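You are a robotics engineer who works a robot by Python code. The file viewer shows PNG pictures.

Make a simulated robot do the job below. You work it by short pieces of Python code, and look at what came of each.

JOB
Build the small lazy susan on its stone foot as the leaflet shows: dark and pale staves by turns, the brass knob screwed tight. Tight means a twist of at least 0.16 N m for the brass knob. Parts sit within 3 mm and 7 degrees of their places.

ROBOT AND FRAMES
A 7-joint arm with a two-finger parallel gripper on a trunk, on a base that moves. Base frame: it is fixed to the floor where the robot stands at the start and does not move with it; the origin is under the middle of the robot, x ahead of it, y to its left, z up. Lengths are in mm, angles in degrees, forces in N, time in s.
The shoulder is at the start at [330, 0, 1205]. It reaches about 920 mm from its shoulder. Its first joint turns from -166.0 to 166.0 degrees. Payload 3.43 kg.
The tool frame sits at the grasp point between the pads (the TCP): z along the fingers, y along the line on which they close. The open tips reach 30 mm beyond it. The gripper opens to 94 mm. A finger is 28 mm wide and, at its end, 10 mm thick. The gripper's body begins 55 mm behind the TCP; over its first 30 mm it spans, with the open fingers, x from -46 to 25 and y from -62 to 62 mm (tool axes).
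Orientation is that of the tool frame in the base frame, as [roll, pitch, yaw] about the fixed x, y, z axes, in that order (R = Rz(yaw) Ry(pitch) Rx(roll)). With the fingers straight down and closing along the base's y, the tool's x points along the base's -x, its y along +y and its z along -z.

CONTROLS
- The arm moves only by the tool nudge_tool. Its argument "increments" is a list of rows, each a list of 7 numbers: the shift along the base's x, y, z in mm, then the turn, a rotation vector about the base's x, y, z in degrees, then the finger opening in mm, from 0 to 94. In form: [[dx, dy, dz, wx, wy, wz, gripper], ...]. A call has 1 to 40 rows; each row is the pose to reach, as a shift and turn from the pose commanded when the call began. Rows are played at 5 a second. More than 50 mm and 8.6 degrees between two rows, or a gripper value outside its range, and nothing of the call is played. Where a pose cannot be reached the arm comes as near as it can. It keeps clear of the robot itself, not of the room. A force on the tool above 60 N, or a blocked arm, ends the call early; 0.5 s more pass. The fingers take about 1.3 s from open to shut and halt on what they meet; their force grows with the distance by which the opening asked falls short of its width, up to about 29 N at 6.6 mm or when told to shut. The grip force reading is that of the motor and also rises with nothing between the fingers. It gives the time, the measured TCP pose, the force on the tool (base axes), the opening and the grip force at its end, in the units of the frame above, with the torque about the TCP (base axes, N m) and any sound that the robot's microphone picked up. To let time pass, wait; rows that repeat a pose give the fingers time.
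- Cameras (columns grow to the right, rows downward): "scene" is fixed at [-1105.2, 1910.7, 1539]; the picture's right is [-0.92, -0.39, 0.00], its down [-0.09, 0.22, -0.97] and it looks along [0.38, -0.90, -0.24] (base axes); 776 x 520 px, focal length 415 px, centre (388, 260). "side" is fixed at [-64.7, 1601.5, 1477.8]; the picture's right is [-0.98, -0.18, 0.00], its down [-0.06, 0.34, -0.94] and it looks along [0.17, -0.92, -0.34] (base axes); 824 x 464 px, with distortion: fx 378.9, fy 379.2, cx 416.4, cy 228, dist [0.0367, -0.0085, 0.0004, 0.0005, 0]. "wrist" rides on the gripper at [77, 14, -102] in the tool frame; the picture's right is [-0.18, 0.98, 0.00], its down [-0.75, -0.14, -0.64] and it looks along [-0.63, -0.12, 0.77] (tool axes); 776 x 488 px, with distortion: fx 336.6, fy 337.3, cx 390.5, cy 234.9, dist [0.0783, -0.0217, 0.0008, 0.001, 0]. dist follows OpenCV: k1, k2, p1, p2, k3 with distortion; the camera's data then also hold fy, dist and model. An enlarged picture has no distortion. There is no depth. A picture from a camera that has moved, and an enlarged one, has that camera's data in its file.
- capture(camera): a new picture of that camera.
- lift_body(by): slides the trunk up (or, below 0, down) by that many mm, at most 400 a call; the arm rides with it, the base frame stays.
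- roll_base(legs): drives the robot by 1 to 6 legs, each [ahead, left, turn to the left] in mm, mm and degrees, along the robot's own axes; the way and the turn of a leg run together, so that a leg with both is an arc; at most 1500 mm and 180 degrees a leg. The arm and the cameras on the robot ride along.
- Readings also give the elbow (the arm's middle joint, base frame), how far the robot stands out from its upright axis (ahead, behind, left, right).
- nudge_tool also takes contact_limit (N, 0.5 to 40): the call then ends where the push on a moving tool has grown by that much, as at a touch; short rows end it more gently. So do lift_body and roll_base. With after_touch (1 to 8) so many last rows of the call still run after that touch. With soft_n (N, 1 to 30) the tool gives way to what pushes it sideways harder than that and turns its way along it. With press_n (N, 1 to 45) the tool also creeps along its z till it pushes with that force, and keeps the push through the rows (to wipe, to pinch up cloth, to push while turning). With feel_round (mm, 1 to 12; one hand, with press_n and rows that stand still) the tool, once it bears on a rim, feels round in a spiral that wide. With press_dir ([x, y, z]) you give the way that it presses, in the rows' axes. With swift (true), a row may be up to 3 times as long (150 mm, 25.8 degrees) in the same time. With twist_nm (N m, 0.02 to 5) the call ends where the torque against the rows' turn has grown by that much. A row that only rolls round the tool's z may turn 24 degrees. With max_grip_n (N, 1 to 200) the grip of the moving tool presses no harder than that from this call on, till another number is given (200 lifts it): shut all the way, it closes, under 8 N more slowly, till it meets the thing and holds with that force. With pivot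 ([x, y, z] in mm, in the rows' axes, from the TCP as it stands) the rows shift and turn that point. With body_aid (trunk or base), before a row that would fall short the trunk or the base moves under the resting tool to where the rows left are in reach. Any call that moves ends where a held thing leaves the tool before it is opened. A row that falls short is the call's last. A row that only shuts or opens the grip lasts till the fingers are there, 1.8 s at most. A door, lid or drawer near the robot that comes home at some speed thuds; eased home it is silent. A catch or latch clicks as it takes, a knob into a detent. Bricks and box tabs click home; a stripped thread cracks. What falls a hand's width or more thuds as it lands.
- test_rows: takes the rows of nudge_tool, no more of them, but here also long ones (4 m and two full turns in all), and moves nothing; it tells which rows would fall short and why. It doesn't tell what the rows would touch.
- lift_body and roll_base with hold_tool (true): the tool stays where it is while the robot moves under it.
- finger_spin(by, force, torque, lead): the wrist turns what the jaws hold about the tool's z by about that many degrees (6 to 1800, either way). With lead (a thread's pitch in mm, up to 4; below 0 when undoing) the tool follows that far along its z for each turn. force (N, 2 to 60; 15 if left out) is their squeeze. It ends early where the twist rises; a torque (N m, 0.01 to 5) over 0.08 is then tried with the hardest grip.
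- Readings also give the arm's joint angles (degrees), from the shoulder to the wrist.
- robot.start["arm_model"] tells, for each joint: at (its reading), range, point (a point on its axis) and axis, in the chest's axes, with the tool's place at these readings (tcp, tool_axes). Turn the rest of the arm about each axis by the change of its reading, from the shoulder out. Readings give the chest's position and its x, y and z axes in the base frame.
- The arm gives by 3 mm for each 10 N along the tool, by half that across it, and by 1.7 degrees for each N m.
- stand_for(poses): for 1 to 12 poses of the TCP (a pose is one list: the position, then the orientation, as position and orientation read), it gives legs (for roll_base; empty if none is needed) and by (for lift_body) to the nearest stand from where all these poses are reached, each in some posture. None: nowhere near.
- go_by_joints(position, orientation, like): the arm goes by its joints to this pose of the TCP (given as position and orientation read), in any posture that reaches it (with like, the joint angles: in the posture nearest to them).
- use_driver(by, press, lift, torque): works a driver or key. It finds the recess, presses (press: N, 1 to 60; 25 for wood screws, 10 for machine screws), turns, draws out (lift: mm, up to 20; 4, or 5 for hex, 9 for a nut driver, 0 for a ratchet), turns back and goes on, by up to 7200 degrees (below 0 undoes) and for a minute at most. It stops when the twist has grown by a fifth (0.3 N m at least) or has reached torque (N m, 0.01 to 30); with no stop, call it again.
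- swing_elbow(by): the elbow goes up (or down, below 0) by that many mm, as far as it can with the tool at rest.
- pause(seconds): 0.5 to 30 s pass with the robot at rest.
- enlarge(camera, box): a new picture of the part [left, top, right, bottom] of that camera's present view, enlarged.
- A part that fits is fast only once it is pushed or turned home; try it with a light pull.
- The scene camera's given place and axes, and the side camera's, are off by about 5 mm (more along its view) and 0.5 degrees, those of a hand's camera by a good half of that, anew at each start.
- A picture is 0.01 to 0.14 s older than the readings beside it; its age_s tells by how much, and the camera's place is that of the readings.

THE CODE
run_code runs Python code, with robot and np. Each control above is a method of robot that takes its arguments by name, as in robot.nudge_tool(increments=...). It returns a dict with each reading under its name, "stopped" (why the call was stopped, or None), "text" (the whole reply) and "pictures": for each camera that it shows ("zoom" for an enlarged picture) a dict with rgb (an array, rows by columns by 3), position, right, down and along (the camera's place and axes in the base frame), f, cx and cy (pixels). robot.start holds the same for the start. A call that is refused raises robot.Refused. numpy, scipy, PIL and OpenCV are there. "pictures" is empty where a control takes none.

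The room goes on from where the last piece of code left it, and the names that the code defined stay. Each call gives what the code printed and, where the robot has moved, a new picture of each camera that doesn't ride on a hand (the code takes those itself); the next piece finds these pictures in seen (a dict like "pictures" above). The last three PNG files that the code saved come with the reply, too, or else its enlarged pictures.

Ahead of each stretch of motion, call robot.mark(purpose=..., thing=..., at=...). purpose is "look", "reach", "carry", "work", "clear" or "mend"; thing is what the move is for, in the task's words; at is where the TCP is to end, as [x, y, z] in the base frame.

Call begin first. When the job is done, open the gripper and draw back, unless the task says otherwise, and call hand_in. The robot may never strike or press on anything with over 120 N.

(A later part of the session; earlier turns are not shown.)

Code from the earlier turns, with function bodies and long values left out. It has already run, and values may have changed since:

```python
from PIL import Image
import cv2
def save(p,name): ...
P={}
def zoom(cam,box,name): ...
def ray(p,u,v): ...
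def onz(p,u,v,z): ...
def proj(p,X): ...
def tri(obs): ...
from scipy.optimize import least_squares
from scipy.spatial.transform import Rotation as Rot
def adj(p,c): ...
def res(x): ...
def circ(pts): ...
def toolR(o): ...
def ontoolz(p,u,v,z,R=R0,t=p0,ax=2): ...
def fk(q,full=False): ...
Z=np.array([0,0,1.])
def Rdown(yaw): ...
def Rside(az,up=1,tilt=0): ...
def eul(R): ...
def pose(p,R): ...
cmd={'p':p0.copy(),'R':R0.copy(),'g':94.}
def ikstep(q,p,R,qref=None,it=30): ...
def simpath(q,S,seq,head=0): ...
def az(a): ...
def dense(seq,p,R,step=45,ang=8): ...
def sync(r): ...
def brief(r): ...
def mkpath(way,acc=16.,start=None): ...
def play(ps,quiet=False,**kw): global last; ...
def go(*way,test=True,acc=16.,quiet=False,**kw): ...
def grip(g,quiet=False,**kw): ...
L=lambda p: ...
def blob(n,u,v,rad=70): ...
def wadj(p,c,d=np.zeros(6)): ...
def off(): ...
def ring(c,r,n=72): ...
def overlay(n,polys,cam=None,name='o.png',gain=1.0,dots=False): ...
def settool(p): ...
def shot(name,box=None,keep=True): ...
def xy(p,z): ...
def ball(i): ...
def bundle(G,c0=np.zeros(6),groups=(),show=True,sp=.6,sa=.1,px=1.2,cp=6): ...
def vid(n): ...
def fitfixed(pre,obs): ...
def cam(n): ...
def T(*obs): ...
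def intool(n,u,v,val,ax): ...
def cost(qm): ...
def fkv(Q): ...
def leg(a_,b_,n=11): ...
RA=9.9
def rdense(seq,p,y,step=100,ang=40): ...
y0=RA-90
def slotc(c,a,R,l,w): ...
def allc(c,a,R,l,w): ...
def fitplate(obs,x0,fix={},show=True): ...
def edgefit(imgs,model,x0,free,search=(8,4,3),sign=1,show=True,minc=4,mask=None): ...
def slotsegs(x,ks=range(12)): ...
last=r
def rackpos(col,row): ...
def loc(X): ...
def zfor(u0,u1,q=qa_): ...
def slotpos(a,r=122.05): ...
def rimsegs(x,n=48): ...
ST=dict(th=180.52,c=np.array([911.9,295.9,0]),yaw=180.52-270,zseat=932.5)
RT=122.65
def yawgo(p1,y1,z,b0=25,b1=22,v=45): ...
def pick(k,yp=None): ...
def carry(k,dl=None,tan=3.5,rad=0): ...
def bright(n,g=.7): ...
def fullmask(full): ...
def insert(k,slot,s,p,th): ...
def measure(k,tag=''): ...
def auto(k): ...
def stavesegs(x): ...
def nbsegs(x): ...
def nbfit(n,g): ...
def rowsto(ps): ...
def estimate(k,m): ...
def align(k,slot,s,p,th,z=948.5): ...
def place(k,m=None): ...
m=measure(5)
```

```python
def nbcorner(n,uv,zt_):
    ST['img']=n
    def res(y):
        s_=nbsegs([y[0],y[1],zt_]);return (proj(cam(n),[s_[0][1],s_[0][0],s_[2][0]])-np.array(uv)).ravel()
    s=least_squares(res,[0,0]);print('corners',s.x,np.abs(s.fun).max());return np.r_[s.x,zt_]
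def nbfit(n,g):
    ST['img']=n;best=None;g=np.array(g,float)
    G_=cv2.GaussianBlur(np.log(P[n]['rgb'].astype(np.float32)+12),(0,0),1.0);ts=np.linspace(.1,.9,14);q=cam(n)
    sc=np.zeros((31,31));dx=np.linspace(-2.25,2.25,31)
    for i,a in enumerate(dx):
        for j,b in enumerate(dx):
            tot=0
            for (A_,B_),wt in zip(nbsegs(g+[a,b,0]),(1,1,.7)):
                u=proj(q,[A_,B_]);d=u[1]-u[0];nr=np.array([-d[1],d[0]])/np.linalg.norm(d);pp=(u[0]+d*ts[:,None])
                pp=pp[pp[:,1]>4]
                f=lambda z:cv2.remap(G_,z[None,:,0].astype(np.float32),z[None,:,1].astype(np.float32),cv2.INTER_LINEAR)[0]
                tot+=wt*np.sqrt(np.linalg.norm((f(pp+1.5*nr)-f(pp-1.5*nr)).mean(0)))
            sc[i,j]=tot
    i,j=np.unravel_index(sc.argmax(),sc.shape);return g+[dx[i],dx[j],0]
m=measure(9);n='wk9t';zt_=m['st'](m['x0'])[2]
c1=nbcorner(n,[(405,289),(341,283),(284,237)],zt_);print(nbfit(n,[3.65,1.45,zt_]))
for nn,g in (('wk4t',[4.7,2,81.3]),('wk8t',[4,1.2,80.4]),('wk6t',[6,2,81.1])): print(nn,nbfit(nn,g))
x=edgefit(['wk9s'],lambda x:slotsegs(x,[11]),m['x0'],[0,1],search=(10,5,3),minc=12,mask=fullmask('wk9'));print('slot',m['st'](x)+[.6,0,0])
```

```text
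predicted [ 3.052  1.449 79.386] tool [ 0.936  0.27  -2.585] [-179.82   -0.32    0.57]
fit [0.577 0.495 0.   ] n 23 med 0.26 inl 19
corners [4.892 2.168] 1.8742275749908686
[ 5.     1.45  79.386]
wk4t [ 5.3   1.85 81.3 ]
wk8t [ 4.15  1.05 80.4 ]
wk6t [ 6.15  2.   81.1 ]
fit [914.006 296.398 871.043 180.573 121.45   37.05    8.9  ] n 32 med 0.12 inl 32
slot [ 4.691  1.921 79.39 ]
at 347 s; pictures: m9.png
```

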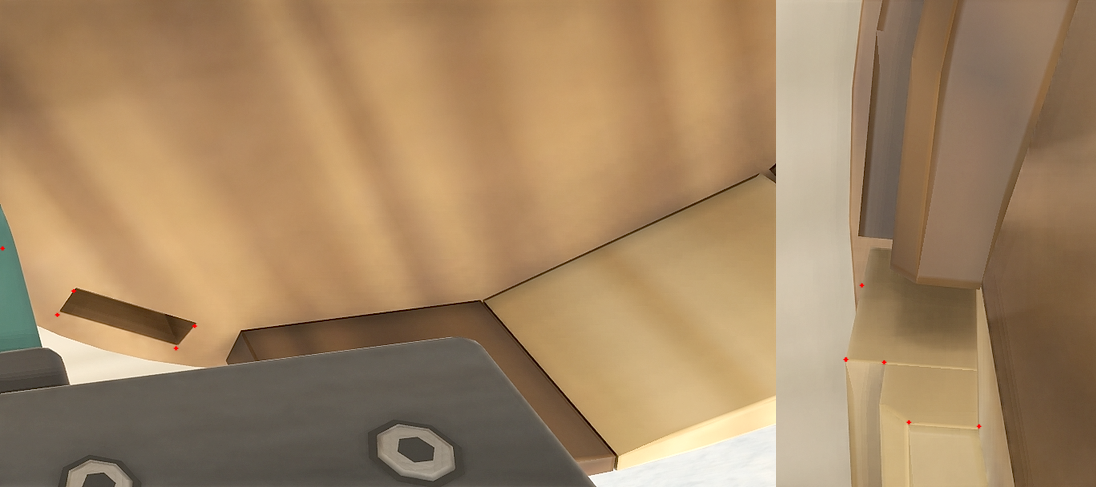

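```python
def place2(k,m,e,nb1,th=None):
    th=ST['th'] if th is None else th
    d,dy=align(k,e,m['s'],m['p'],th);Rn=Rot.from_euler('z',dy,degrees=True).as_matrix()@cmd['R'];ST['yaw']+=dy
    go(dict(p=xy(cmd['p']+d,948.5),R=Rn,v=3),test=False,quiet=True,contact_limit=6)
    assert not last['stopped']
    n='wk%dc'%k;p=shot(n,[300,0,480,130],keep=False)
    zt_=((cmd['p'][2]+.6)+p['tp'][2]+last['position'][2])/3-872.5
    ten=np.array([m['s'][0],(m['s'][1]+.45)/2+.75]);bias=(np.array(e)-nb1)[:2]
    nb=nbfit(n,[ten[0]-bias[0],ten[1]-bias[1],zt_]);err=nb[:2]+bias-ten;print('left over',err)
    assert np.abs(err).max()<1.6,'check 2'
    d=p['tR']@[err[0]*.8*(abs(err[0])>.3),err[1]*.5*(abs(err[1])>.4),0];S0=xy(cmd['p']+d,0)
    r=go(dict(p=xy(S0,946.5),v=2,b=.5),dict(p=xy(S0,937),v=3),dict(p=xy(S0,930),v=1.6),contact_limit=5,test=False)
    if r['stopped']: cmd['p']=xy(S0,r['position'][2]);cmd['R']=Rn
    p2=shot('wq%d'%k,[340,60,440,160],keep=False);z=(p2['tp'][2]+r['position'][2])/2
    print('seat z %.1f'%z,'centre',xy(S0-RT*az(th+30*k),0))
    Image.fromarray(bright('wq%d'%k)).save('q%d.png'%k)
    assert z<936,'not seated'
place2(9,m,[5.0,1.95,zt_],np.array([5.0,1.45,zt_]))
pick(10);carry(10,tan=3.5);m=measure(10);g=m['st'](m['x0'])+[.6,0,0];nb1=nbfit('wk10t',g);print(g,nb1)
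overlay('wk10t',[np.array(s_) for s_ in nbsegs(nb1)],gain=1.3,dots=True)
```

```text
shift [ 4.43  -0.683  0.   ] turn 0.04
left over [-0.9 -1.2]
t 350.5 pos [910.9, 419.7, 932.7] ori [-179.7, -0.2, 0.5] F [0.0, 0.5, 1.8] T [0.02, 0.0, 0.05] w 14.3 gf 28.7 | stop: stopped in row 9: the force on the tool changed by as much as was asked; the commanded pose now lies on the row's line, as far along as the tool got
   q [13.6, 81.8, -93.4, 94.8, -98.7, 87.2, 81.2] elbow [892.9, 90.3, 1161.1] dcmd [0. 0. 0.] ["joints allow a turn about the tool's z of: [90.0, -250.0]", "stopped in row 9: the force on the tool changed by as much as was asked; the commanded pose now lies on the row's line, as far along as the tool got"]
seat z 933.0 centre [912.231 296.465   0.   ]
t 356.1 pos [941.0, 637.9, 899.5] ori [-179.9, 0.1, 100.1] F [0.4, -0.3, -0.2] T [-0.03, 0.03, 0.01] w 14.5 gf 28.6 | stop: None
   q [-24.5, 81.0, -92.7, 42.6, -94.1, 81.5, -32.3] elbow [843.1, 324.7, 1157.4] dcmd [-0.2  2.1  1.5] ['mean force: [-0.21, -0.07, 0.12]', "joints allow a turn about the tool's z of: [200.0, -140.0]"]
t 359.7 pos [846.6, 401.3, 952.7] ori [-179.8, -0.1, 30.5] F [0.2, 0.7, -0.9] T [-0.04, -0.02, 0.01] w 14.5 gf 29.1 | stop: None
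   q [16.1, 83.3, -94.0, 108.3, -97.5, 88.1, 62.0] elbow [887.7, 73.9, 1172.6] dcmd [-0.   0.9 -0.3] ["joints allow a turn about the tool's z of: [110.0, -230.0]"]
predicted [ 3.476  1.517 80.007] tool [ 1.327  0.332 -1.766] [-179.77   -0.02   30.52]
fit [0.249 0.32  0.   ] n 24 med 0.41 inl 16
[ 4.076  1.517 80.007] [ 3.476  1.967 80.007]
at 360 s; pictures: scene, side, q9.png, m10.png, o.png
```

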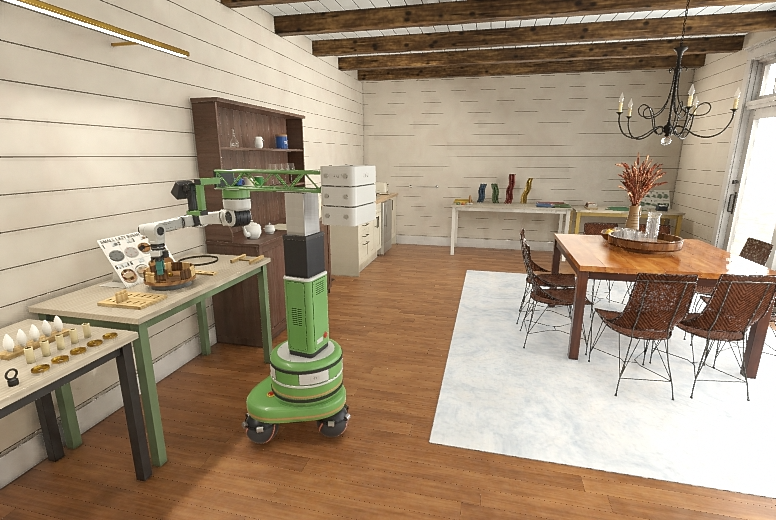

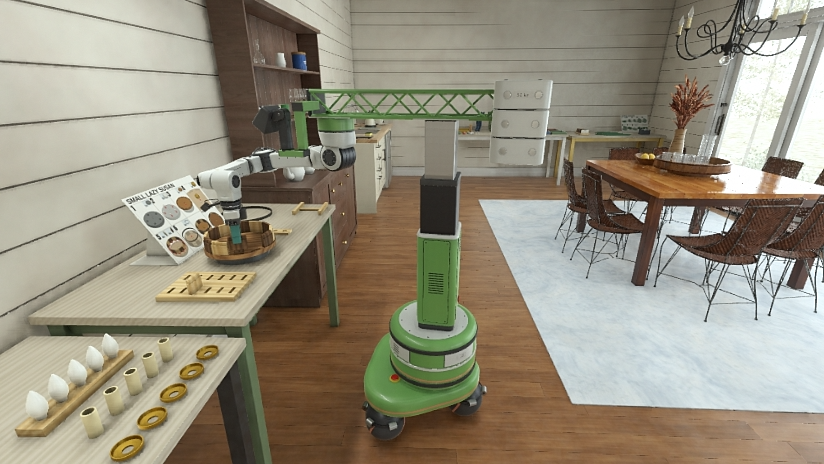

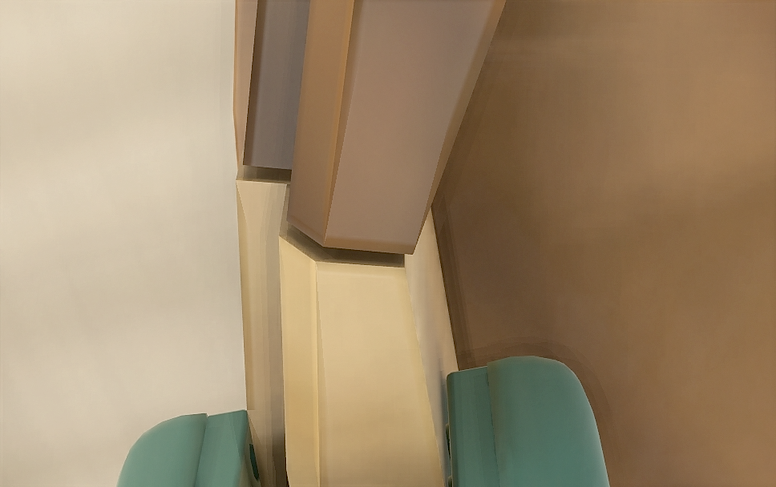

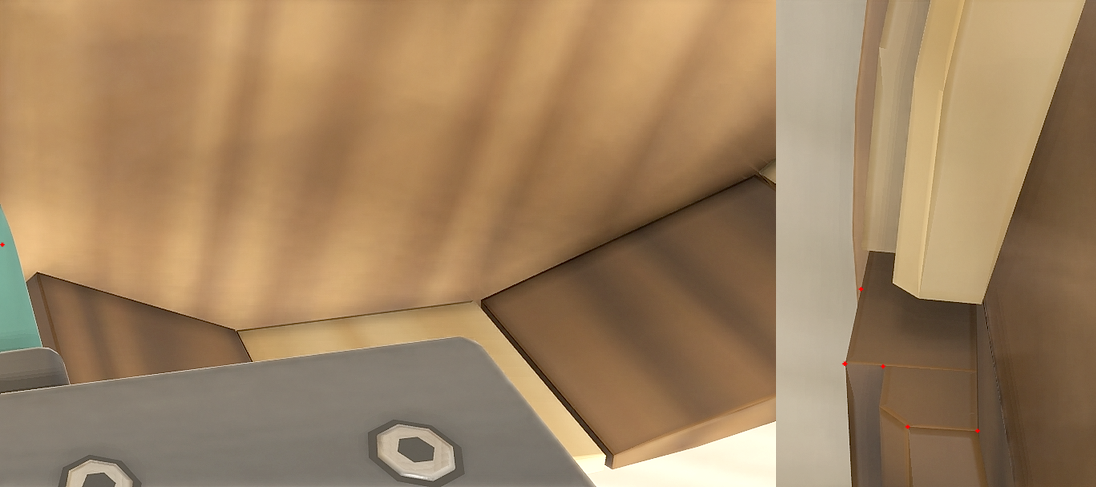

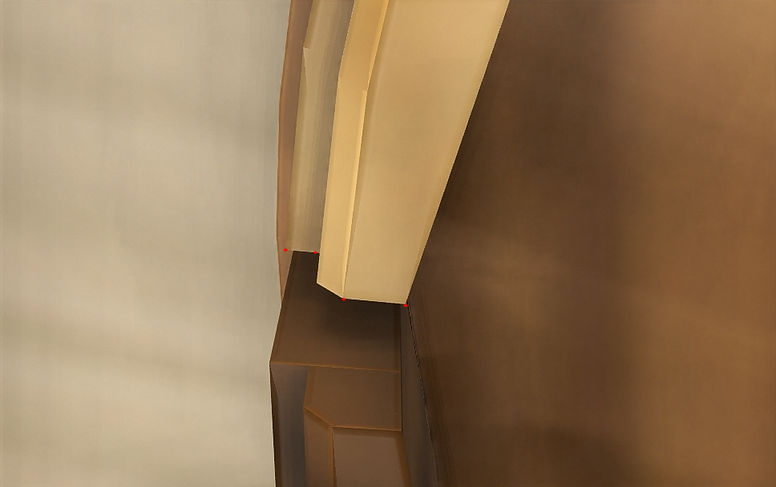

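```python
place2(10,m,nb1+[.2,-.1,0],nb1)
pick(11)
k=11;a=ST['th']+330;c=cmd['p'].copy();y1=y0+((a-RA-180+215)%360-215);h=ST['c']+(RT+6)*az(a)
robot.mark(purpose='carry',thing='pale stave',at=L(xy(ST['c']+RT*az(a),931)))
r=go(dict(p=xy(c,914),v=10),dict(p=xy(c,1005),b=38,v=35),*yawgo(h,y1,1016,b1=12),dict(p=xy(h,995),v=15));ST['yaw']=y1
m=measure(11);g=m['st'](m['x0'])+[.6,0,0];nb1=nbfit('wk11t',g);print(g,nb1)
overlay('wk11t',[np.array(s_) for s_ in nbsegs(nb1)],gain=1.3,dots=True);zoom('side',[232,215,278,262],'s32');
```

```text
shift [3.324 1.11  0.   ] turn 0.06
left over [ 0.45 -0.3 ]
t 363.2 pos [850.7, 402.5, 934.0] ori [-179.8, -0.2, 30.5] F [-0.7, -0.6, 1.8] T [0.02, -0.04, -0.01] w 14.5 gf 29.3 | stop: stopped in row 9: the force on the tool changed by as much as was asked; the commanded pose now lies on the row's line, as far along as the tool got
   q [16.0, 82.0, -95.8, 107.1, -99.4, 86.7, 61.2] elbow [886.1, 74.2, 1163.6] dcmd [0. 0. 0.] ["joints allow a turn about the tool's z of: [120.0, -230.0]", "stopped in row 9: the force on the tool changed by as much as was asked; the commanded pose now lies on the row's line, as far along as the tool got"]
seat z 934.1 centre [912.646 296.102   0.   ]
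t 368.0 pos [862.3, 622.7, 897.8] ori [-179.8, 0.0, 99.9] F [-0.5, 0.0, 0.2] T [0.0, 0.03, -0.02] w 14.8 gf 29.2 | stop: None
   q [-19.4, 80.8, -95.2, 63.9, -95.8, 81.3, -15.6] elbow [856.7, 295.4, 1156.6] dcmd [ 0.   0.7 -0.2] ['mean force: [0.03, -0.17, -0.23]', "joints allow a turn about the tool's z of: [190.0, -150.0]"]
t 371.1 pos [799.5, 358.7, 994.5] ori [-179.8, -0.1, 60.7] F [-0.1, 0.7, -0.1] T [-0.02, -0.02, 0.02] w 14.8 gf 29.2 | stop: None
   q [21.5, 88.1, -91.4, 121.6, -92.3, 89.6, 39.4] elbow [883.1, 37.3, 1202.8] dcmd [-0.5 -1.1 -0.5] ["joints allow a turn about the tool's z of: [130.0, -210.0]"]
predicted [ -0.341   7.677 122.122] tool [ 0.125 -2.503 -1.145] [-179.78   -0.15   60.72]
fit [0.334 0.257 0.   ] n 24 med 0.85 inl 14
[  0.259   7.677 122.122] [  2.209   7.827 122.122]
at 371 s; pictures: scene, side, m11.png, o.png, s32.png
```

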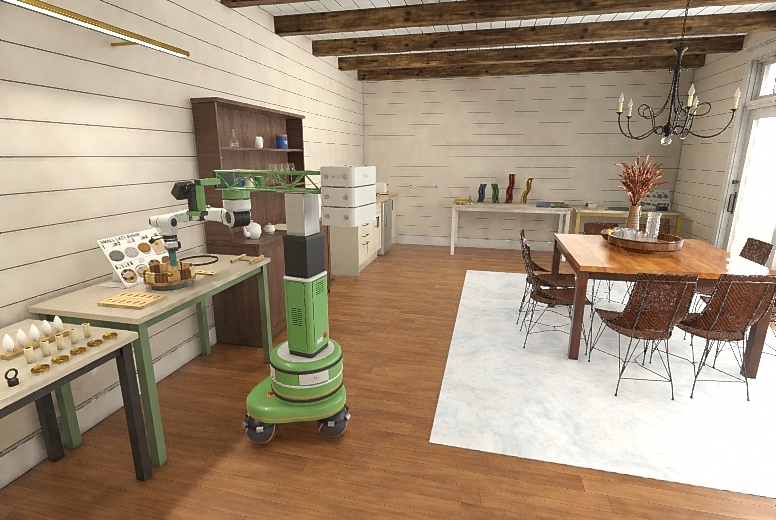

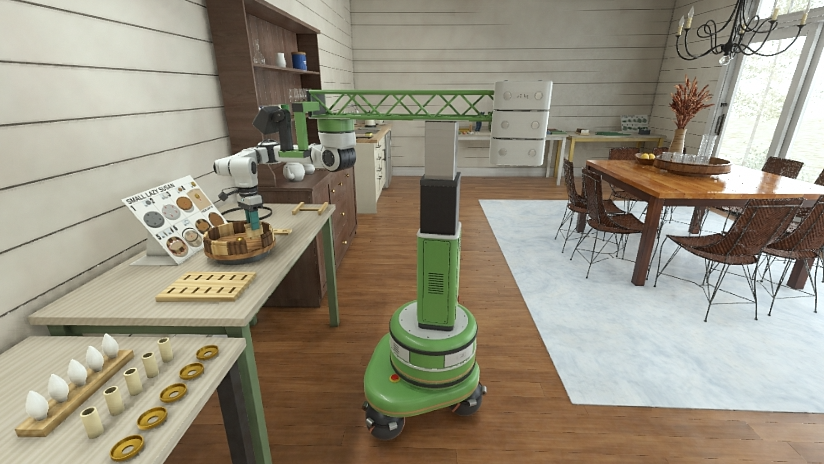

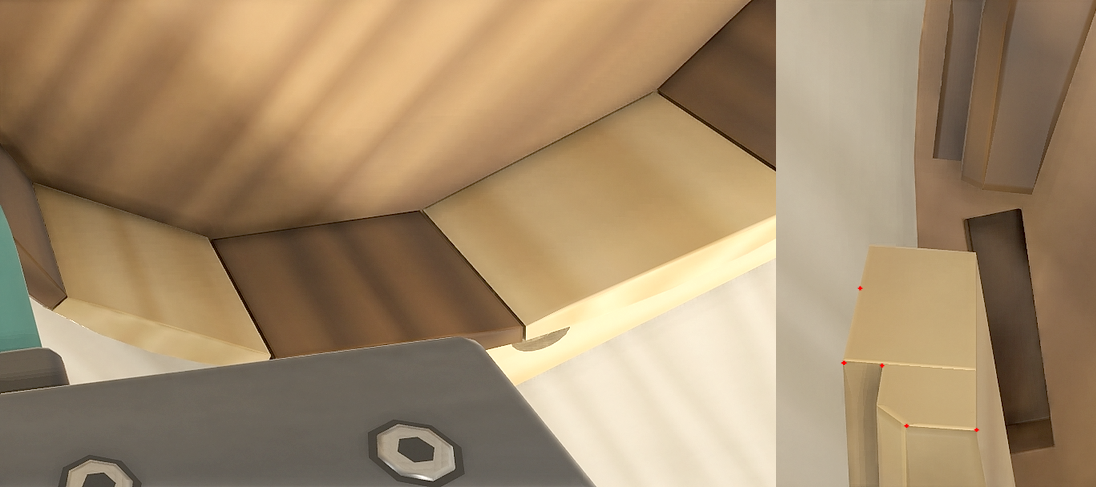

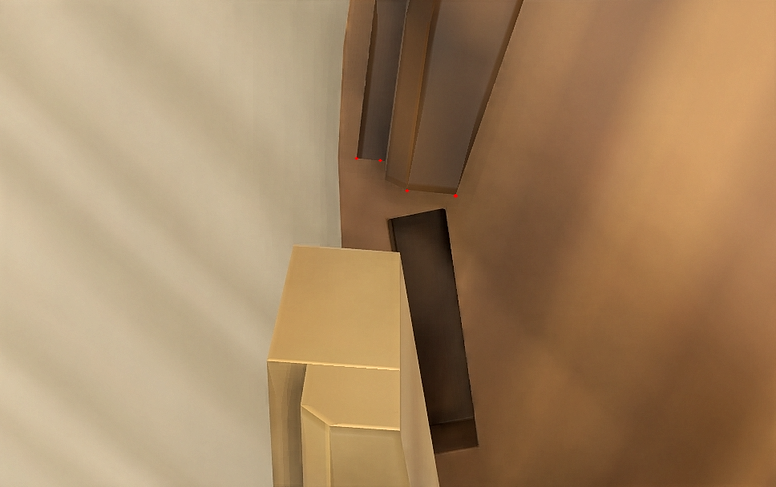

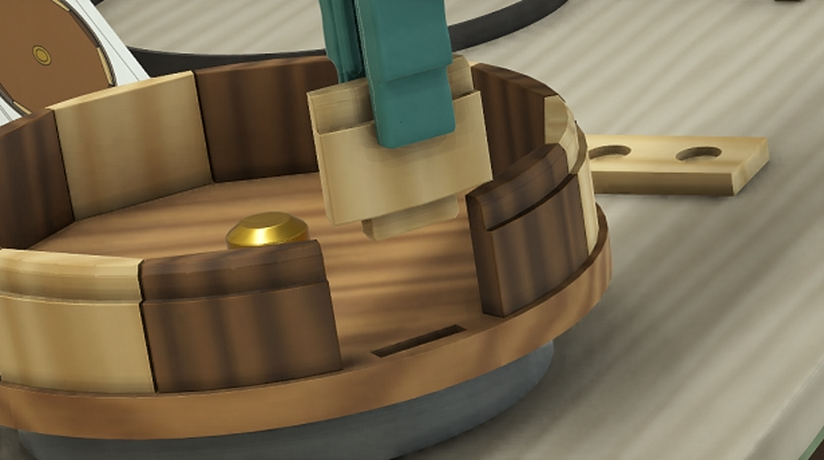

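```python
for z in (121.5,122.5,123.5):
    c3=[intool('wk11t',u,v,z,2) for u,v in [(388,219),(444,209),(478,446)]];print(c3,(c3[0]+c3[2])/2,np.linalg.norm(c3[1]-c3[2]),np.degrees(np.arctan2(*(c3[1]-c3[2])[1::-1])))
print([intool('wk11t',u,v,60.5,2) for u,v in [(293,245),(400,252)]])
```

```text
[array([ 20.678,   4.248, 121.5  ]), array([ 20.483,  12.771, 121.5  ]), array([-16.304,  12.65 , 121.5  ])] [  2.187   8.449 121.5  ] 36.787030165863676 0.18814698195640442
[array([ 20.453,   4.202, 122.5  ]), array([ 20.257,  12.764, 122.5  ]), array([-16.699,  12.643, 122.5  ])] [  1.877   8.422 122.5  ] 36.95573158370242 0.18814698195640495
[array([ 20.227,   4.157, 123.5  ]), array([ 20.031,  12.758, 123.5  ]), array([-17.094,  12.636, 123.5  ])] [  1.567   8.396 123.5  ] 37.12443300154119 0.1881469819564054
[array([33.759, -3.727, 60.5  ]), array([30.898,  7.711, 60.5  ])]
at 371 s; pictures: none, as the robot has not moved
```

```python
p=m['p'];c=cmd['p'].copy();h=lambda dx,dy,z:xy(c+p['tR']@[dx,dy,0],z)
Rn=Rot.from_euler('z',-.2,degrees=True).as_matrix()@cmd['R']
r=go(dict(p=h(1.2,2,988),R=Rn,v=4,b=2),dict(p=h(1.2,2,956),v=5,b=3),dict(p=h(1.1,6.9,949),v=2.5),contact_limit=5,test=False)
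p=shot('wk11c',[300,0,480,130],keep=False);zt_=((cmd['p'][2]+.6)+p['tp'][2]+last['position'][2])/3-872.5
nb=nbfit('wk11c',[.6,1.1,zt_]);print(nb,'want',[.334+.3,1.1])
overlay('wk11c',[np.array(s_) for s_ in nbsegs(nb)],gain=1.3,dots=True);zoom('side',[236,228,276,262],'s33');
```

```text
t 373.8 pos [807.7, 356.7, 948.6] ori [-179.7, 0.1, 60.3] F [1.0, 1.4, -0.7] T [0.02, 0.0, -0.04] w 14.7 gf 29.4 | stop: None
   q [22.1, 83.6, -96.5, 119.6, -98.6, 87.4, 37.8] elbow [880.1, 33.6, 1172.6] dcmd [ 1.2 -0.7 -0.4] ["joints allow a turn about the tool's z of: [140.0, -210.0]"]
[-0.6    0.65  76.213] want [0.634, 1.1]
at 374 s; pictures: scene, side, o.png, s33.png
```

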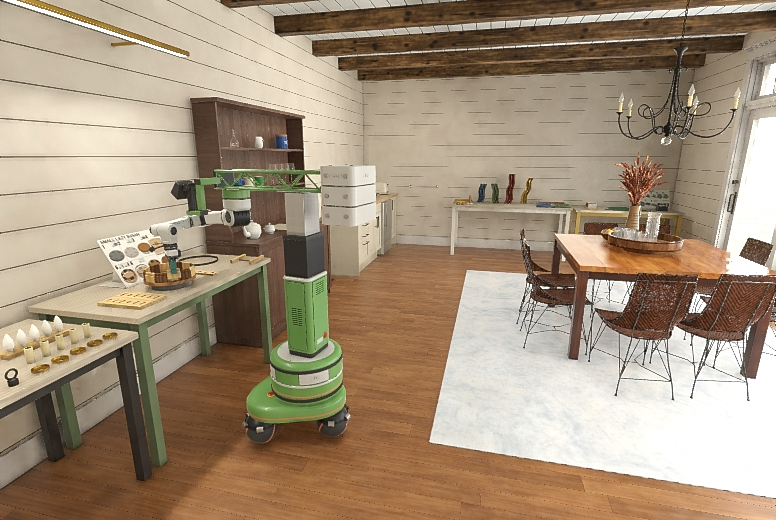

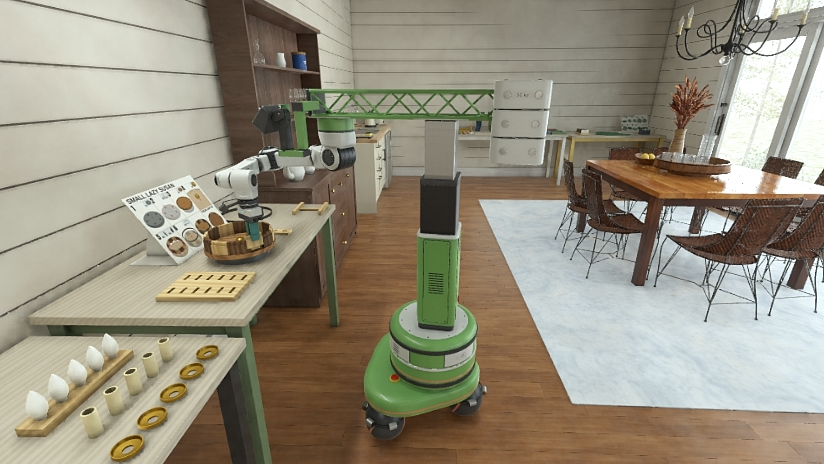

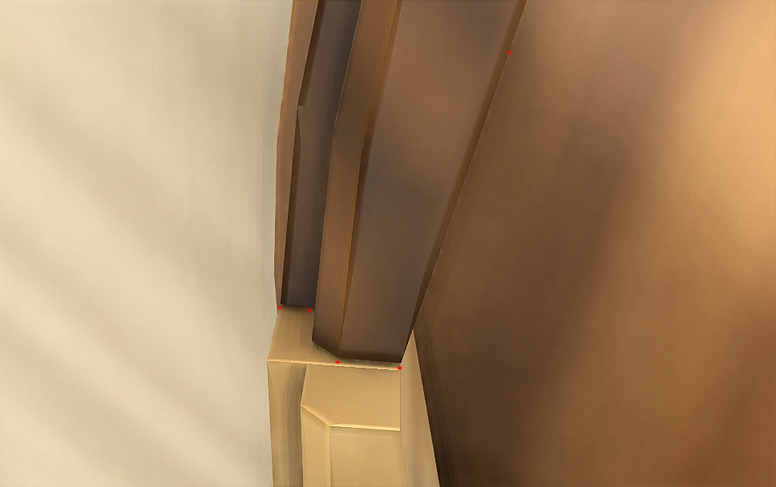

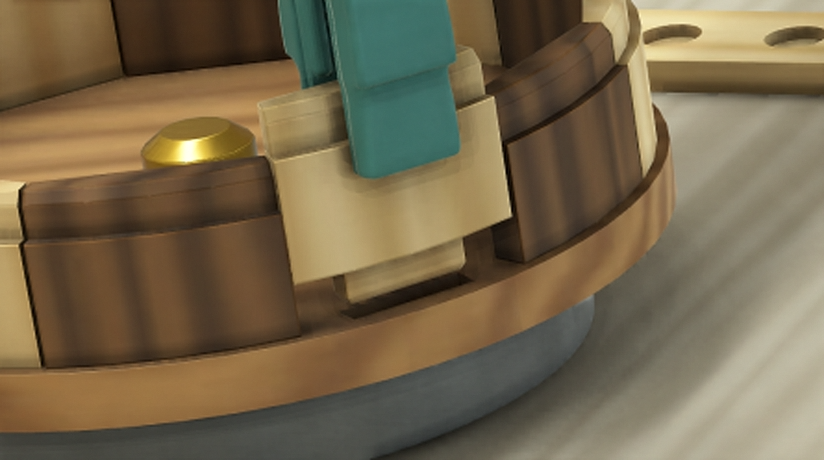

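```python
nb=nbcorner('wk11c',[(402,362),(339,356),(281,305)],zt_);err=nb[:2]-[.6,1.1];print(err)
S0=xy(cmd['p']+p['tR']@[np.clip(err[0],-.8,.8),np.clip(err[1],-.5,.5)*.7,0],0)
r=go(dict(p=xy(S0,946.5),v=2,b=.5),dict(p=xy(S0,937),v=3),dict(p=xy(S0,930),v=1.6),contact_limit=5,test=False)
if r['stopped']: cmd['p']=xy(S0,r['position'][2]);cmd['R']=Rn
p2=shot('wq11',[340,60,440,160],keep=False);print(p2['tp']);Image.fromarray(bright('wq11')).save('o.png');zoom('side',[200,212,282,270],'s34');zoom('side',[205,195,285,235],'s_hoop2');
```

```text
corners [-0.246  0.927] 2.183287181165383
[-0.846 -0.173]
t 376.3 pos [805.9, 356.3, 932.0] ori [-179.6, 0.1, 60.3] F [-0.4, -0.5, 1.6] T [-0.02, 0.01, 0.0] w 14.7 gf 28.6 | stop: stopped in row 10: the force on the tool changed by as much as was asked; the commanded pose now lies on the row's line, as far along as the tool got
   q [22.2, 82.4, -98.3, 119.1, -100.5, 86.3, 37.6] elbow [877.6, 34.5, 1163.7] dcmd [0. 0. 0.] ["joints allow a turn about the tool's z of: [140.0, -210.0]", "stopped in row 10: the force on the tool changed by as much as was asked; the commanded pose now lies on the row's line, as far along as the tool got"]
[806.954 356.756 932.915]
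at 376 s; pictures: scene, side, o.png, s34.png, s_hoop2.png
```

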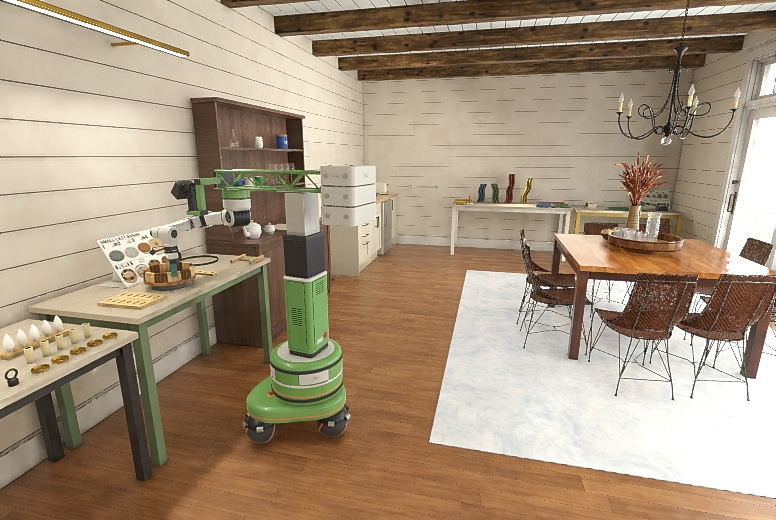

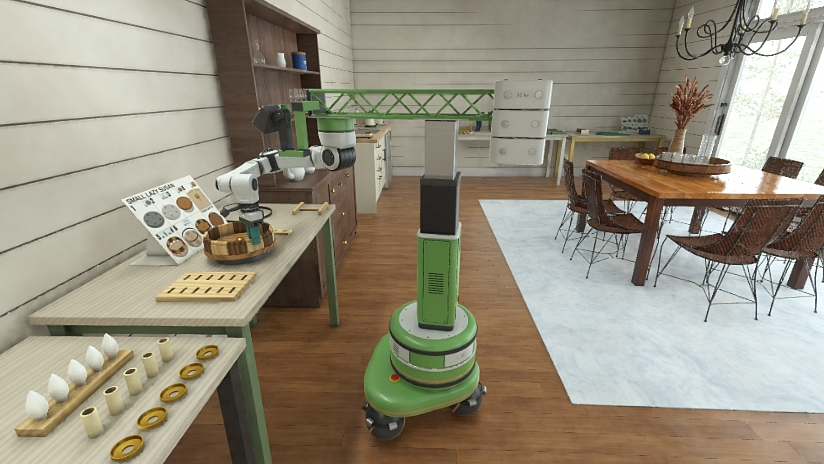

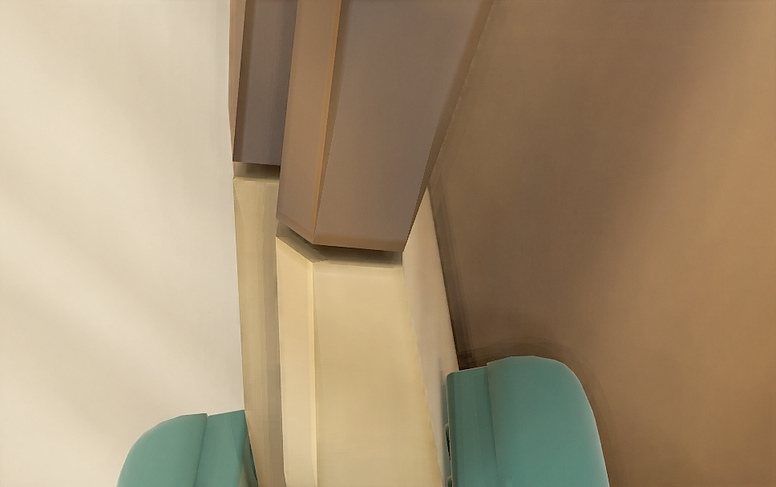

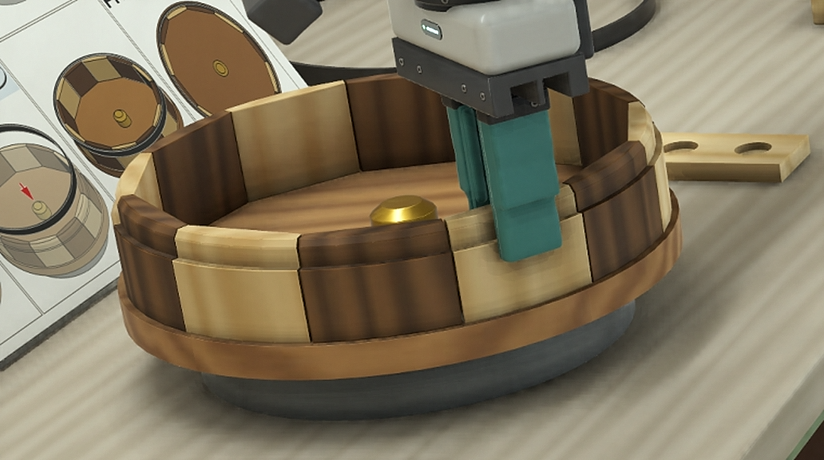

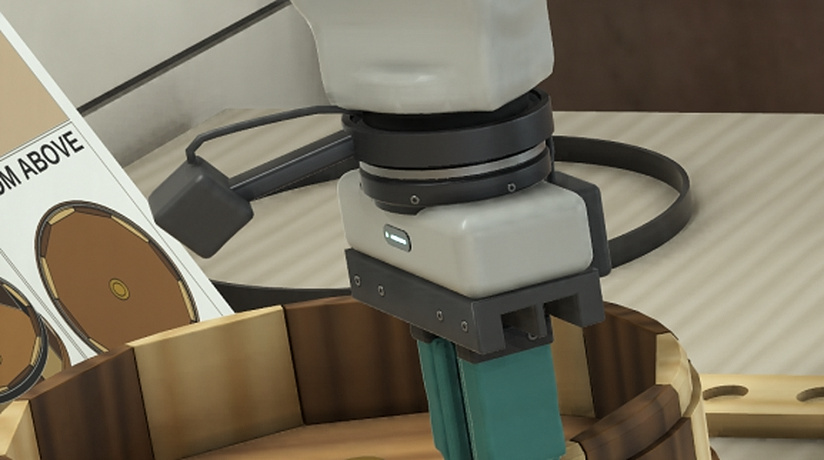

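```python
HC=np.array([1199.3,-179,0]);AH=162.
c=cmd['p'].copy()
robot.mark(purpose='clear',thing='pale stave',at=L(xy(c,965)))
grip(28,quiet=True)
t=HC+128*az(AH)
robot.mark(purpose='reach',thing='hoop',at=L(xy(t,853)))
r=go(dict(p=xy(c,990),b=22,v=30),dict(p=[960,100,995],R=Rdown(-113),b=120),dict(p=xy(t,960),R=Rdown(AH-270),g=26,b=35),dict(p=xy(t,905),g=24,v=25));ST['yaw']=AH-270
p=shot('wh');print(p['tp'],eul(p['tR']));shot('whs',[440,60,776,290]);shot('wht',[300,0,480,200]);
```

```text
t 381.4 pos [1077.1, -140.0, 903.8] ori [-179.9, -0.1, 72.3] F [0.0, -0.3, 0.0] T [0.01, 0.01, -0.04] w 24.3 gf 0.0 | stop: None
   q [58.0, 82.6, -96.1, 54.7, -92.5, 80.8, -75.0] elbow [751.3, -152.8, 1164.0] dcmd [-0.5 -0.6 -1.2] ["joints allow a turn about the tool's z of: [250.0, -90.0]"]
[1077.501 -140.084  905.544] [-179.90154722295597, -0.06059084164313888, 72.31447465833686]
at 381 s; pictures: scene, side, wh.png, whs.png, wht.png
```

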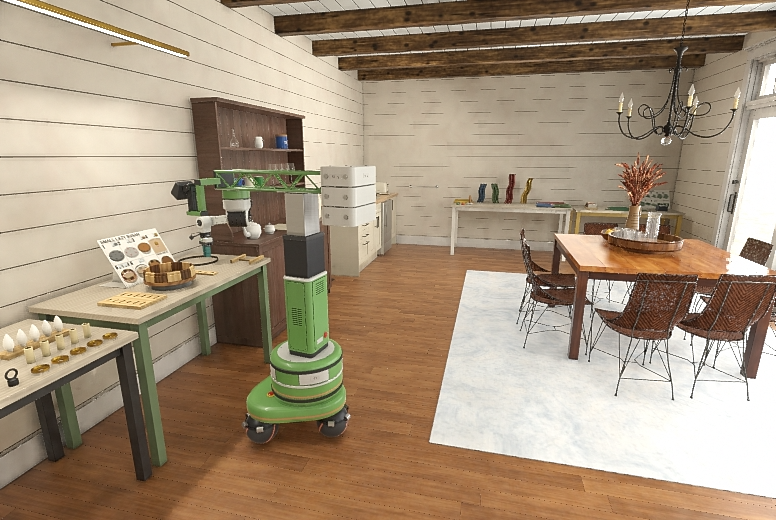

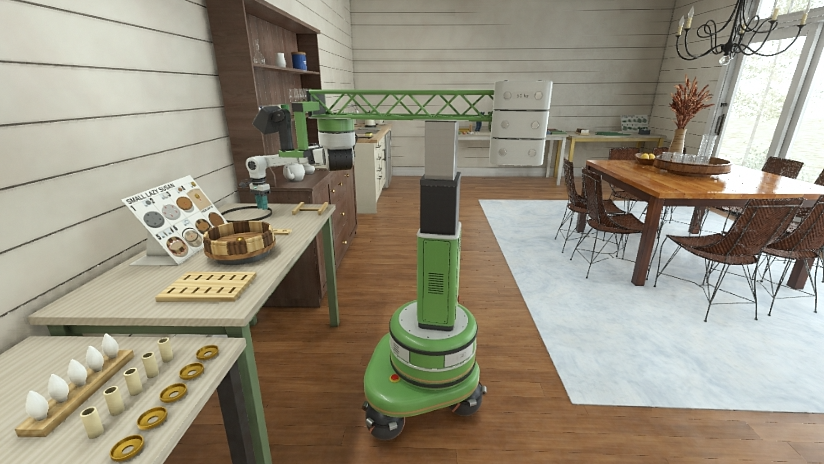

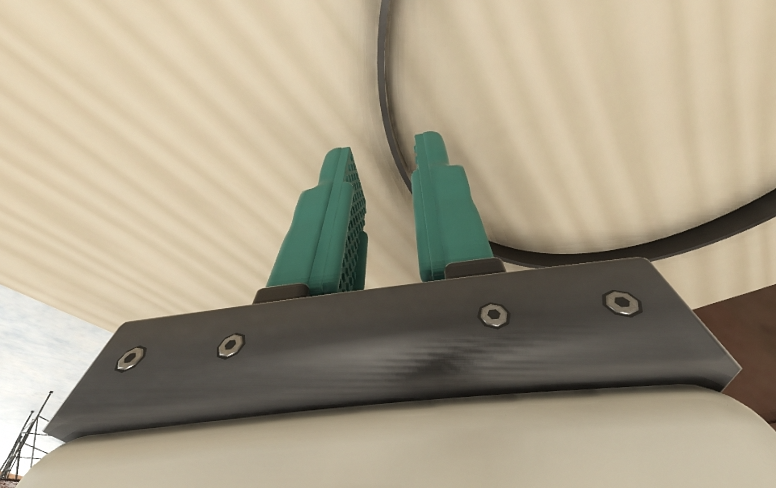

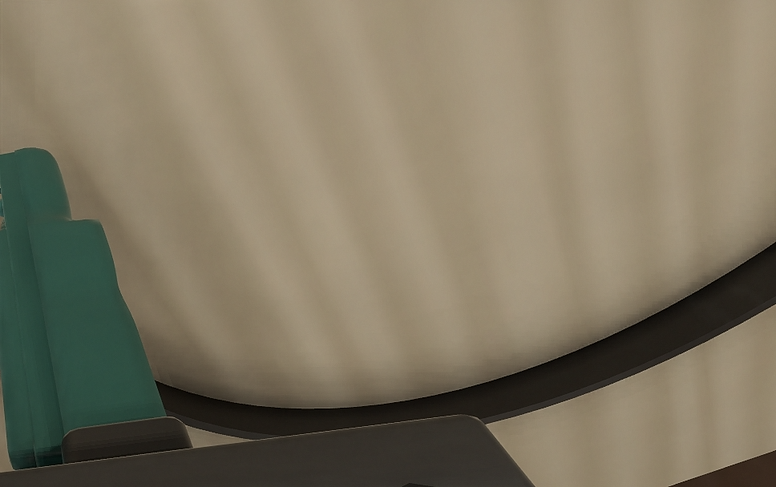

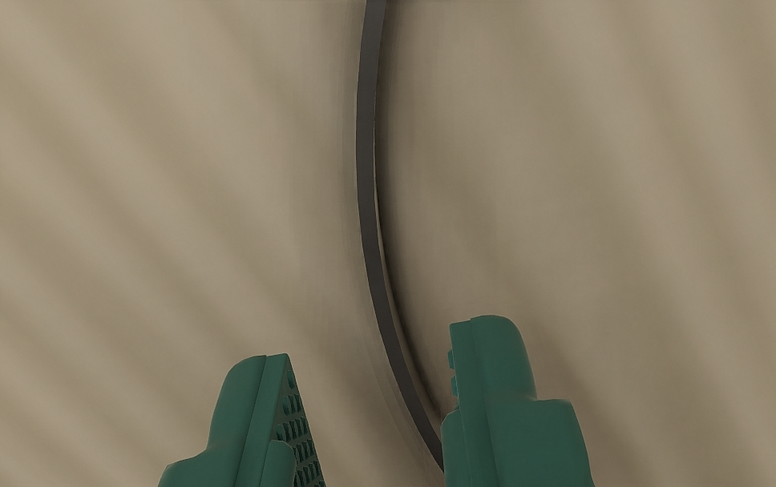

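```python
def arc(c,r,z,a0,a1,n=14,rev=False):
    aa=np.linspace(a0,a1,n);o=[(xy(c,z)+r*az(a-.5),xy(c,z)+r*az(a+.5)) for a in aa]
    return [(b,a) for a,b in o] if rev else o
qs,qt=cam('whs'),cam('wht')
zt0=820.3
bi=[onz(qs,u,v,zt0) for u,v in [(160,381),(240,402),(330,409),(420,399),(500,380),(600,341),(700,287),(770,245)]];print('bottom inner',circ(bi))
for h_ in (10,12,14):
    to=[onz(qs,u,v,zt0+h_) for u,v in [(200,431),(490,423),(560,402),(650,368),(720,334),(770,307)]]+[onz(qt,u,v,zt0+h_) for u,v in [(366,2),(357,100),(356,180),(364,270),(384,360),(420,440),(440,470)]]
    ti=[onz(qt,u,v,zt0+h_) for u,v in [(386,2),(376,100),(374,180),(381,270),(401,355),(436,437)]]
    c_,r_,e=circ(to);print(h_,c_,r_,np.abs(e).max(),'top inner r',np.mean([np.linalg.norm(p_[:2]-c_) for p_ in ti]),'bottom inner r',np.round([np.linalg.norm(p_[:2]-c_) for p_ in bi],1))
q=cam('s_hoop');a=onz(q,330,317,zt0);o,d=ray(q,329,289);print('height from side',(o+d*(a[1]-o[1])/d[1])[2]-zt0)
```

```text
bottom inner (array([1200.587, -178.334]), np.float64(123.22168597633188), array([ 0.3  , -0.472, -0.025, -0.031,  0.466,  0.079, -0.691,  0.369]))
10 [1202.55  -176.433] 133.18881224929248 0.4849195443545966 top inner r 129.72534618575574 bottom inner r [126.2 125.5 125.8 125.5 125.6 124.8 123.5 124.1]
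12 [1201.5   -175.288] 131.63878124032922 0.4792761249268551 top inner r 128.21562246466675 bottom inner r [126.  125.7 126.3 126.4 126.8 126.1 124.9 125.7]
14 [1200.45  -174.144] 130.08875023136795 0.47363270549362824 top inner r 126.70589874357516 bottom inner r [125.9 125.9 126.9 127.3 127.9 127.4 126.4 127.2]
height from side 14.698751846763003
at 381 s; pictures: none, as the robot has not moved
```

```python
t=cmd['p']+[.8,4.8,0];HR=cmd['R'].copy()
go(dict(p=xy(t,880),b=10,v=20,g=20),dict(p=xy(t,856),v=12,g=18),quiet=True)
rows=[[0,0,-1.2*i,0,0,0,18] for i in range(1,8)]+[[0,0,1.5,0,0,0,18]]
r=robot.nudge_tool(increments=rows,contact_limit=2,after_touch=1);last=r;brief(r);cmd['p']=xy(t,r['position'][2])
p=shot('wh2',[300,0,480,200]);print(p['tp']);shot('wh2s',[440,60,776,290]);
```

```text
t 385.7 pos [1078.0, -133.5, 860.1] ori [-179.9, -0.1, 72.0] F [-0.1, -0.2, -0.3] T [-0.01, 0.01, 0.0] w 17.8 gf 0.0 | stop: None
   q [56.5, 79.0, -97.7, 51.9, -94.0, 77.2, -75.4] elbow [757.7, -144.7, 1139.1] dcmd [-0.4  1.1  4.1] ["joints allow a turn about the tool's z of: [250.0, -90.0]", 'a touch in row 7; it went on from row 8']
[1078.815 -134.481  859.752]
at 386 s; pictures: scene, side, wh2.png, wh2s.png
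```

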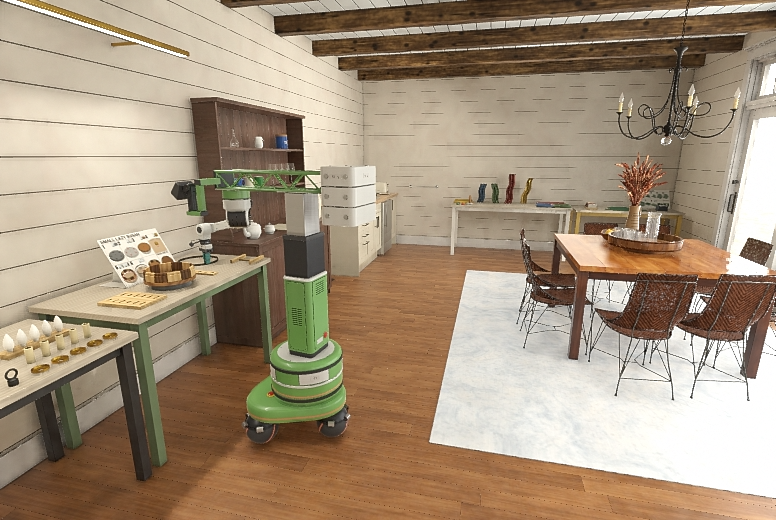

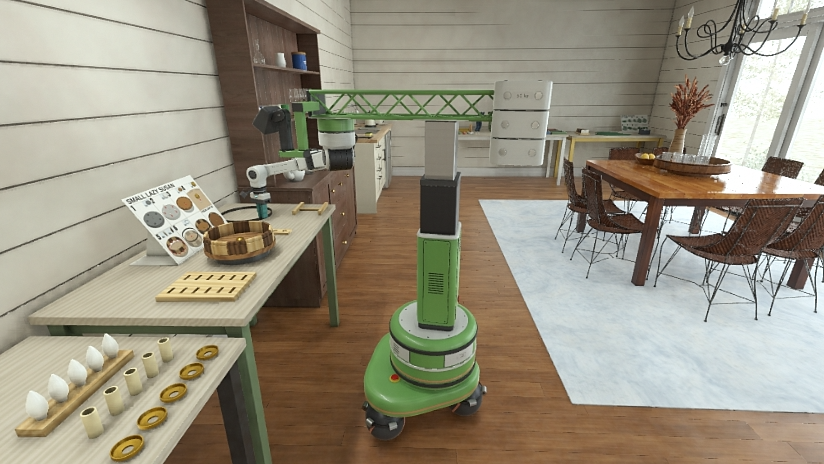

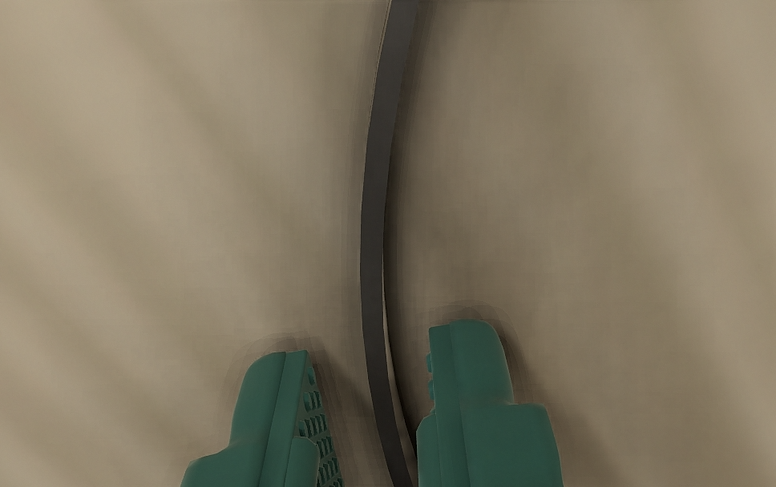

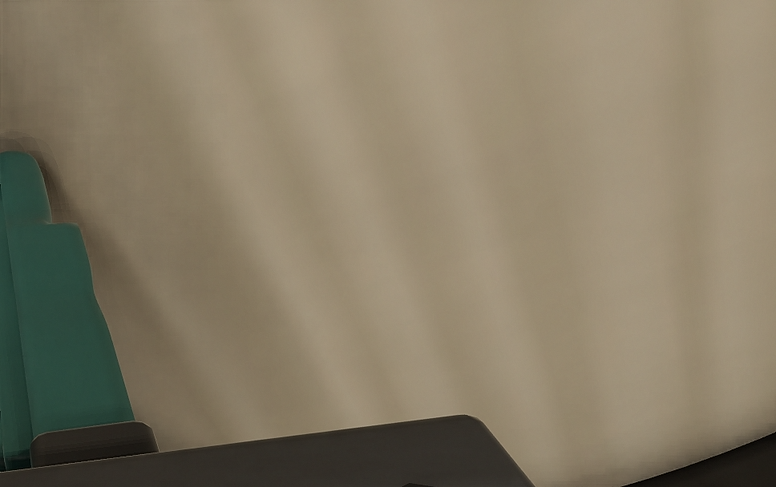

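```python
pts=np.array([intool('wh2',u,v,25.9,2) for u,v in [(390,2),(374,100),(363,200),(360,290),(366,370),(381,440),(392,482)]])
s=least_squares(lambda c:np.linalg.norm(pts[:,:2]-c,axis=1)-130.2,[0,128]);print(s.x,s.fun)
d=P['wh2']['tR']@[s.x[0]*.7,s.x[1]-128.4,0];t=xy(cmd['p']+d,cmd['p'][2]-8.5);print(d)
ps=mkpath([dict(p=t,v=4,g=16)])
r=play(ps+[(t,HR,16),(t,HR,0)]);HP=t.copy()
p=shot('wh3',[300,0,480,200]);print(p['tp'])
```

```text
[  0.548 129.13 ] [ 0.173 -0.148 -0.149  0.053  0.145 -0.125  0.056]
[ 0.813  0.139 -0.001]
t 387.1 pos [1079.4, -134.4, 852.3] ori [-179.8, -0.1, 71.9] F [-1.2, 0.3, 0.1] T [-0.04, -0.05, -0.06] w 3.4 gf 29.1 | stop: None
   q [56.0, 78.3, -97.8, 50.6, -94.1, 76.7, -75.9] elbow [758.2, -143.3, 1135.7] dcmd [0.2 0.1 0.7] ['mean force: [-0.19, -0.1, -0.14]', "joints allow a turn about the tool's z of: [250.0, -90.0]"]
[1080.956 -133.929  850.839]
at 387 s; pictures: scene, side, wh3.png
```

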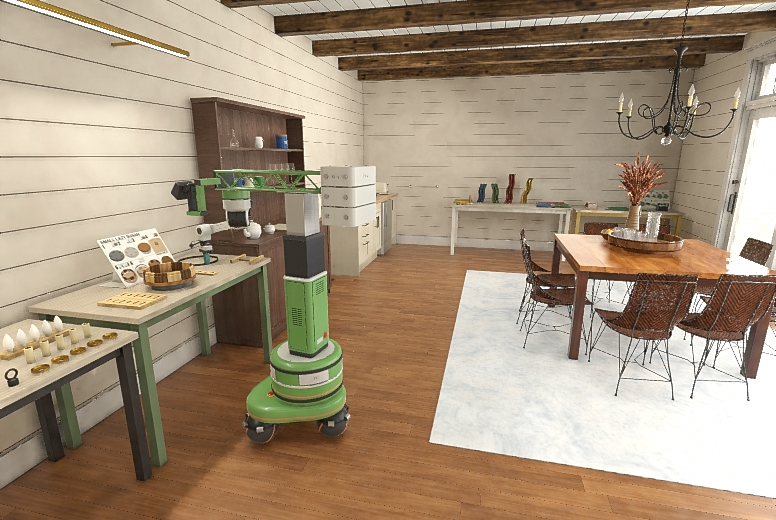

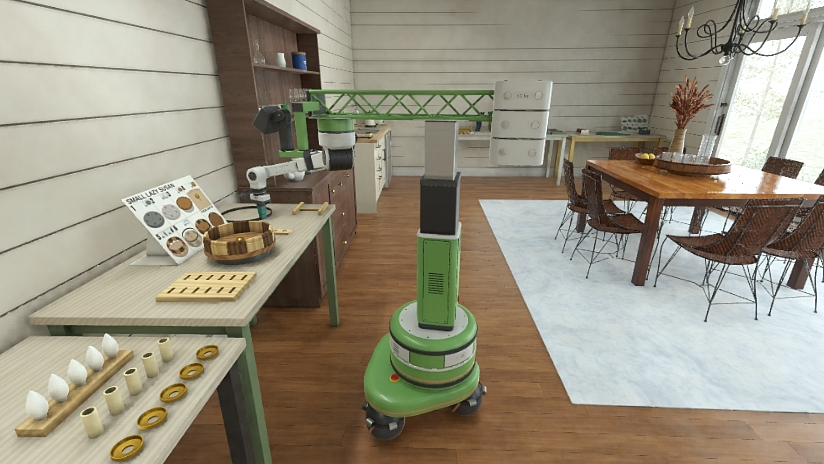

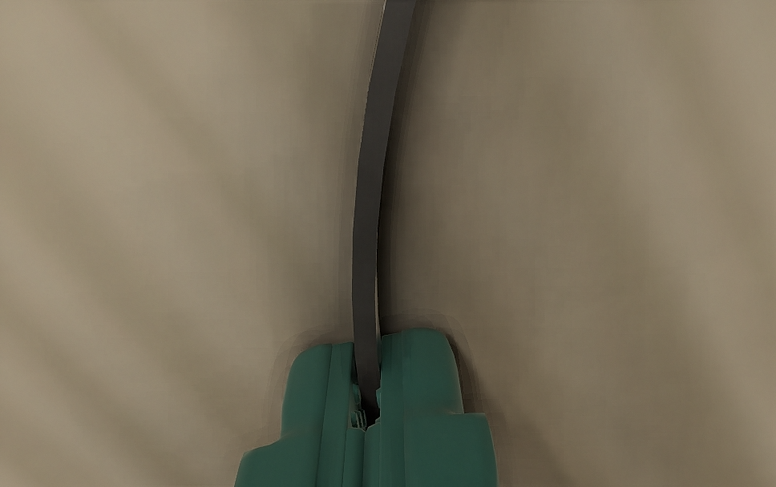

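```python
AP=170.
robot.mark(purpose='carry',thing='hoop',at=L(xy(ST['c']+128.4*az(AP),955)))
r=go(dict(p=HP+32*Z,v=8))
zoom('side',[205,190,285,235],'s35');zoom('scene',[170,240,230,280],'c35');shot('wh4');
```

```text
t 388.5 pos [1078.9, -133.4, 885.8] ori [-179.5, -0.3, 72.0] F [0.3, 0.4, -4.2] T [0.12, 0.34, -0.02] w 3.4 gf 29.0 | stop: None
   q [57.0, 81.0, -96.9, 53.2, -92.6, 79.5, -74.9] elbow [756.1, -147.9, 1152.7] dcmd [-0.3  1.1  2.2] ["joints allow a turn about the tool's z of: [250.0, -90.0]"]
at 389 s; pictures: scene, side, s35.png, c35.png, wh4.png
```

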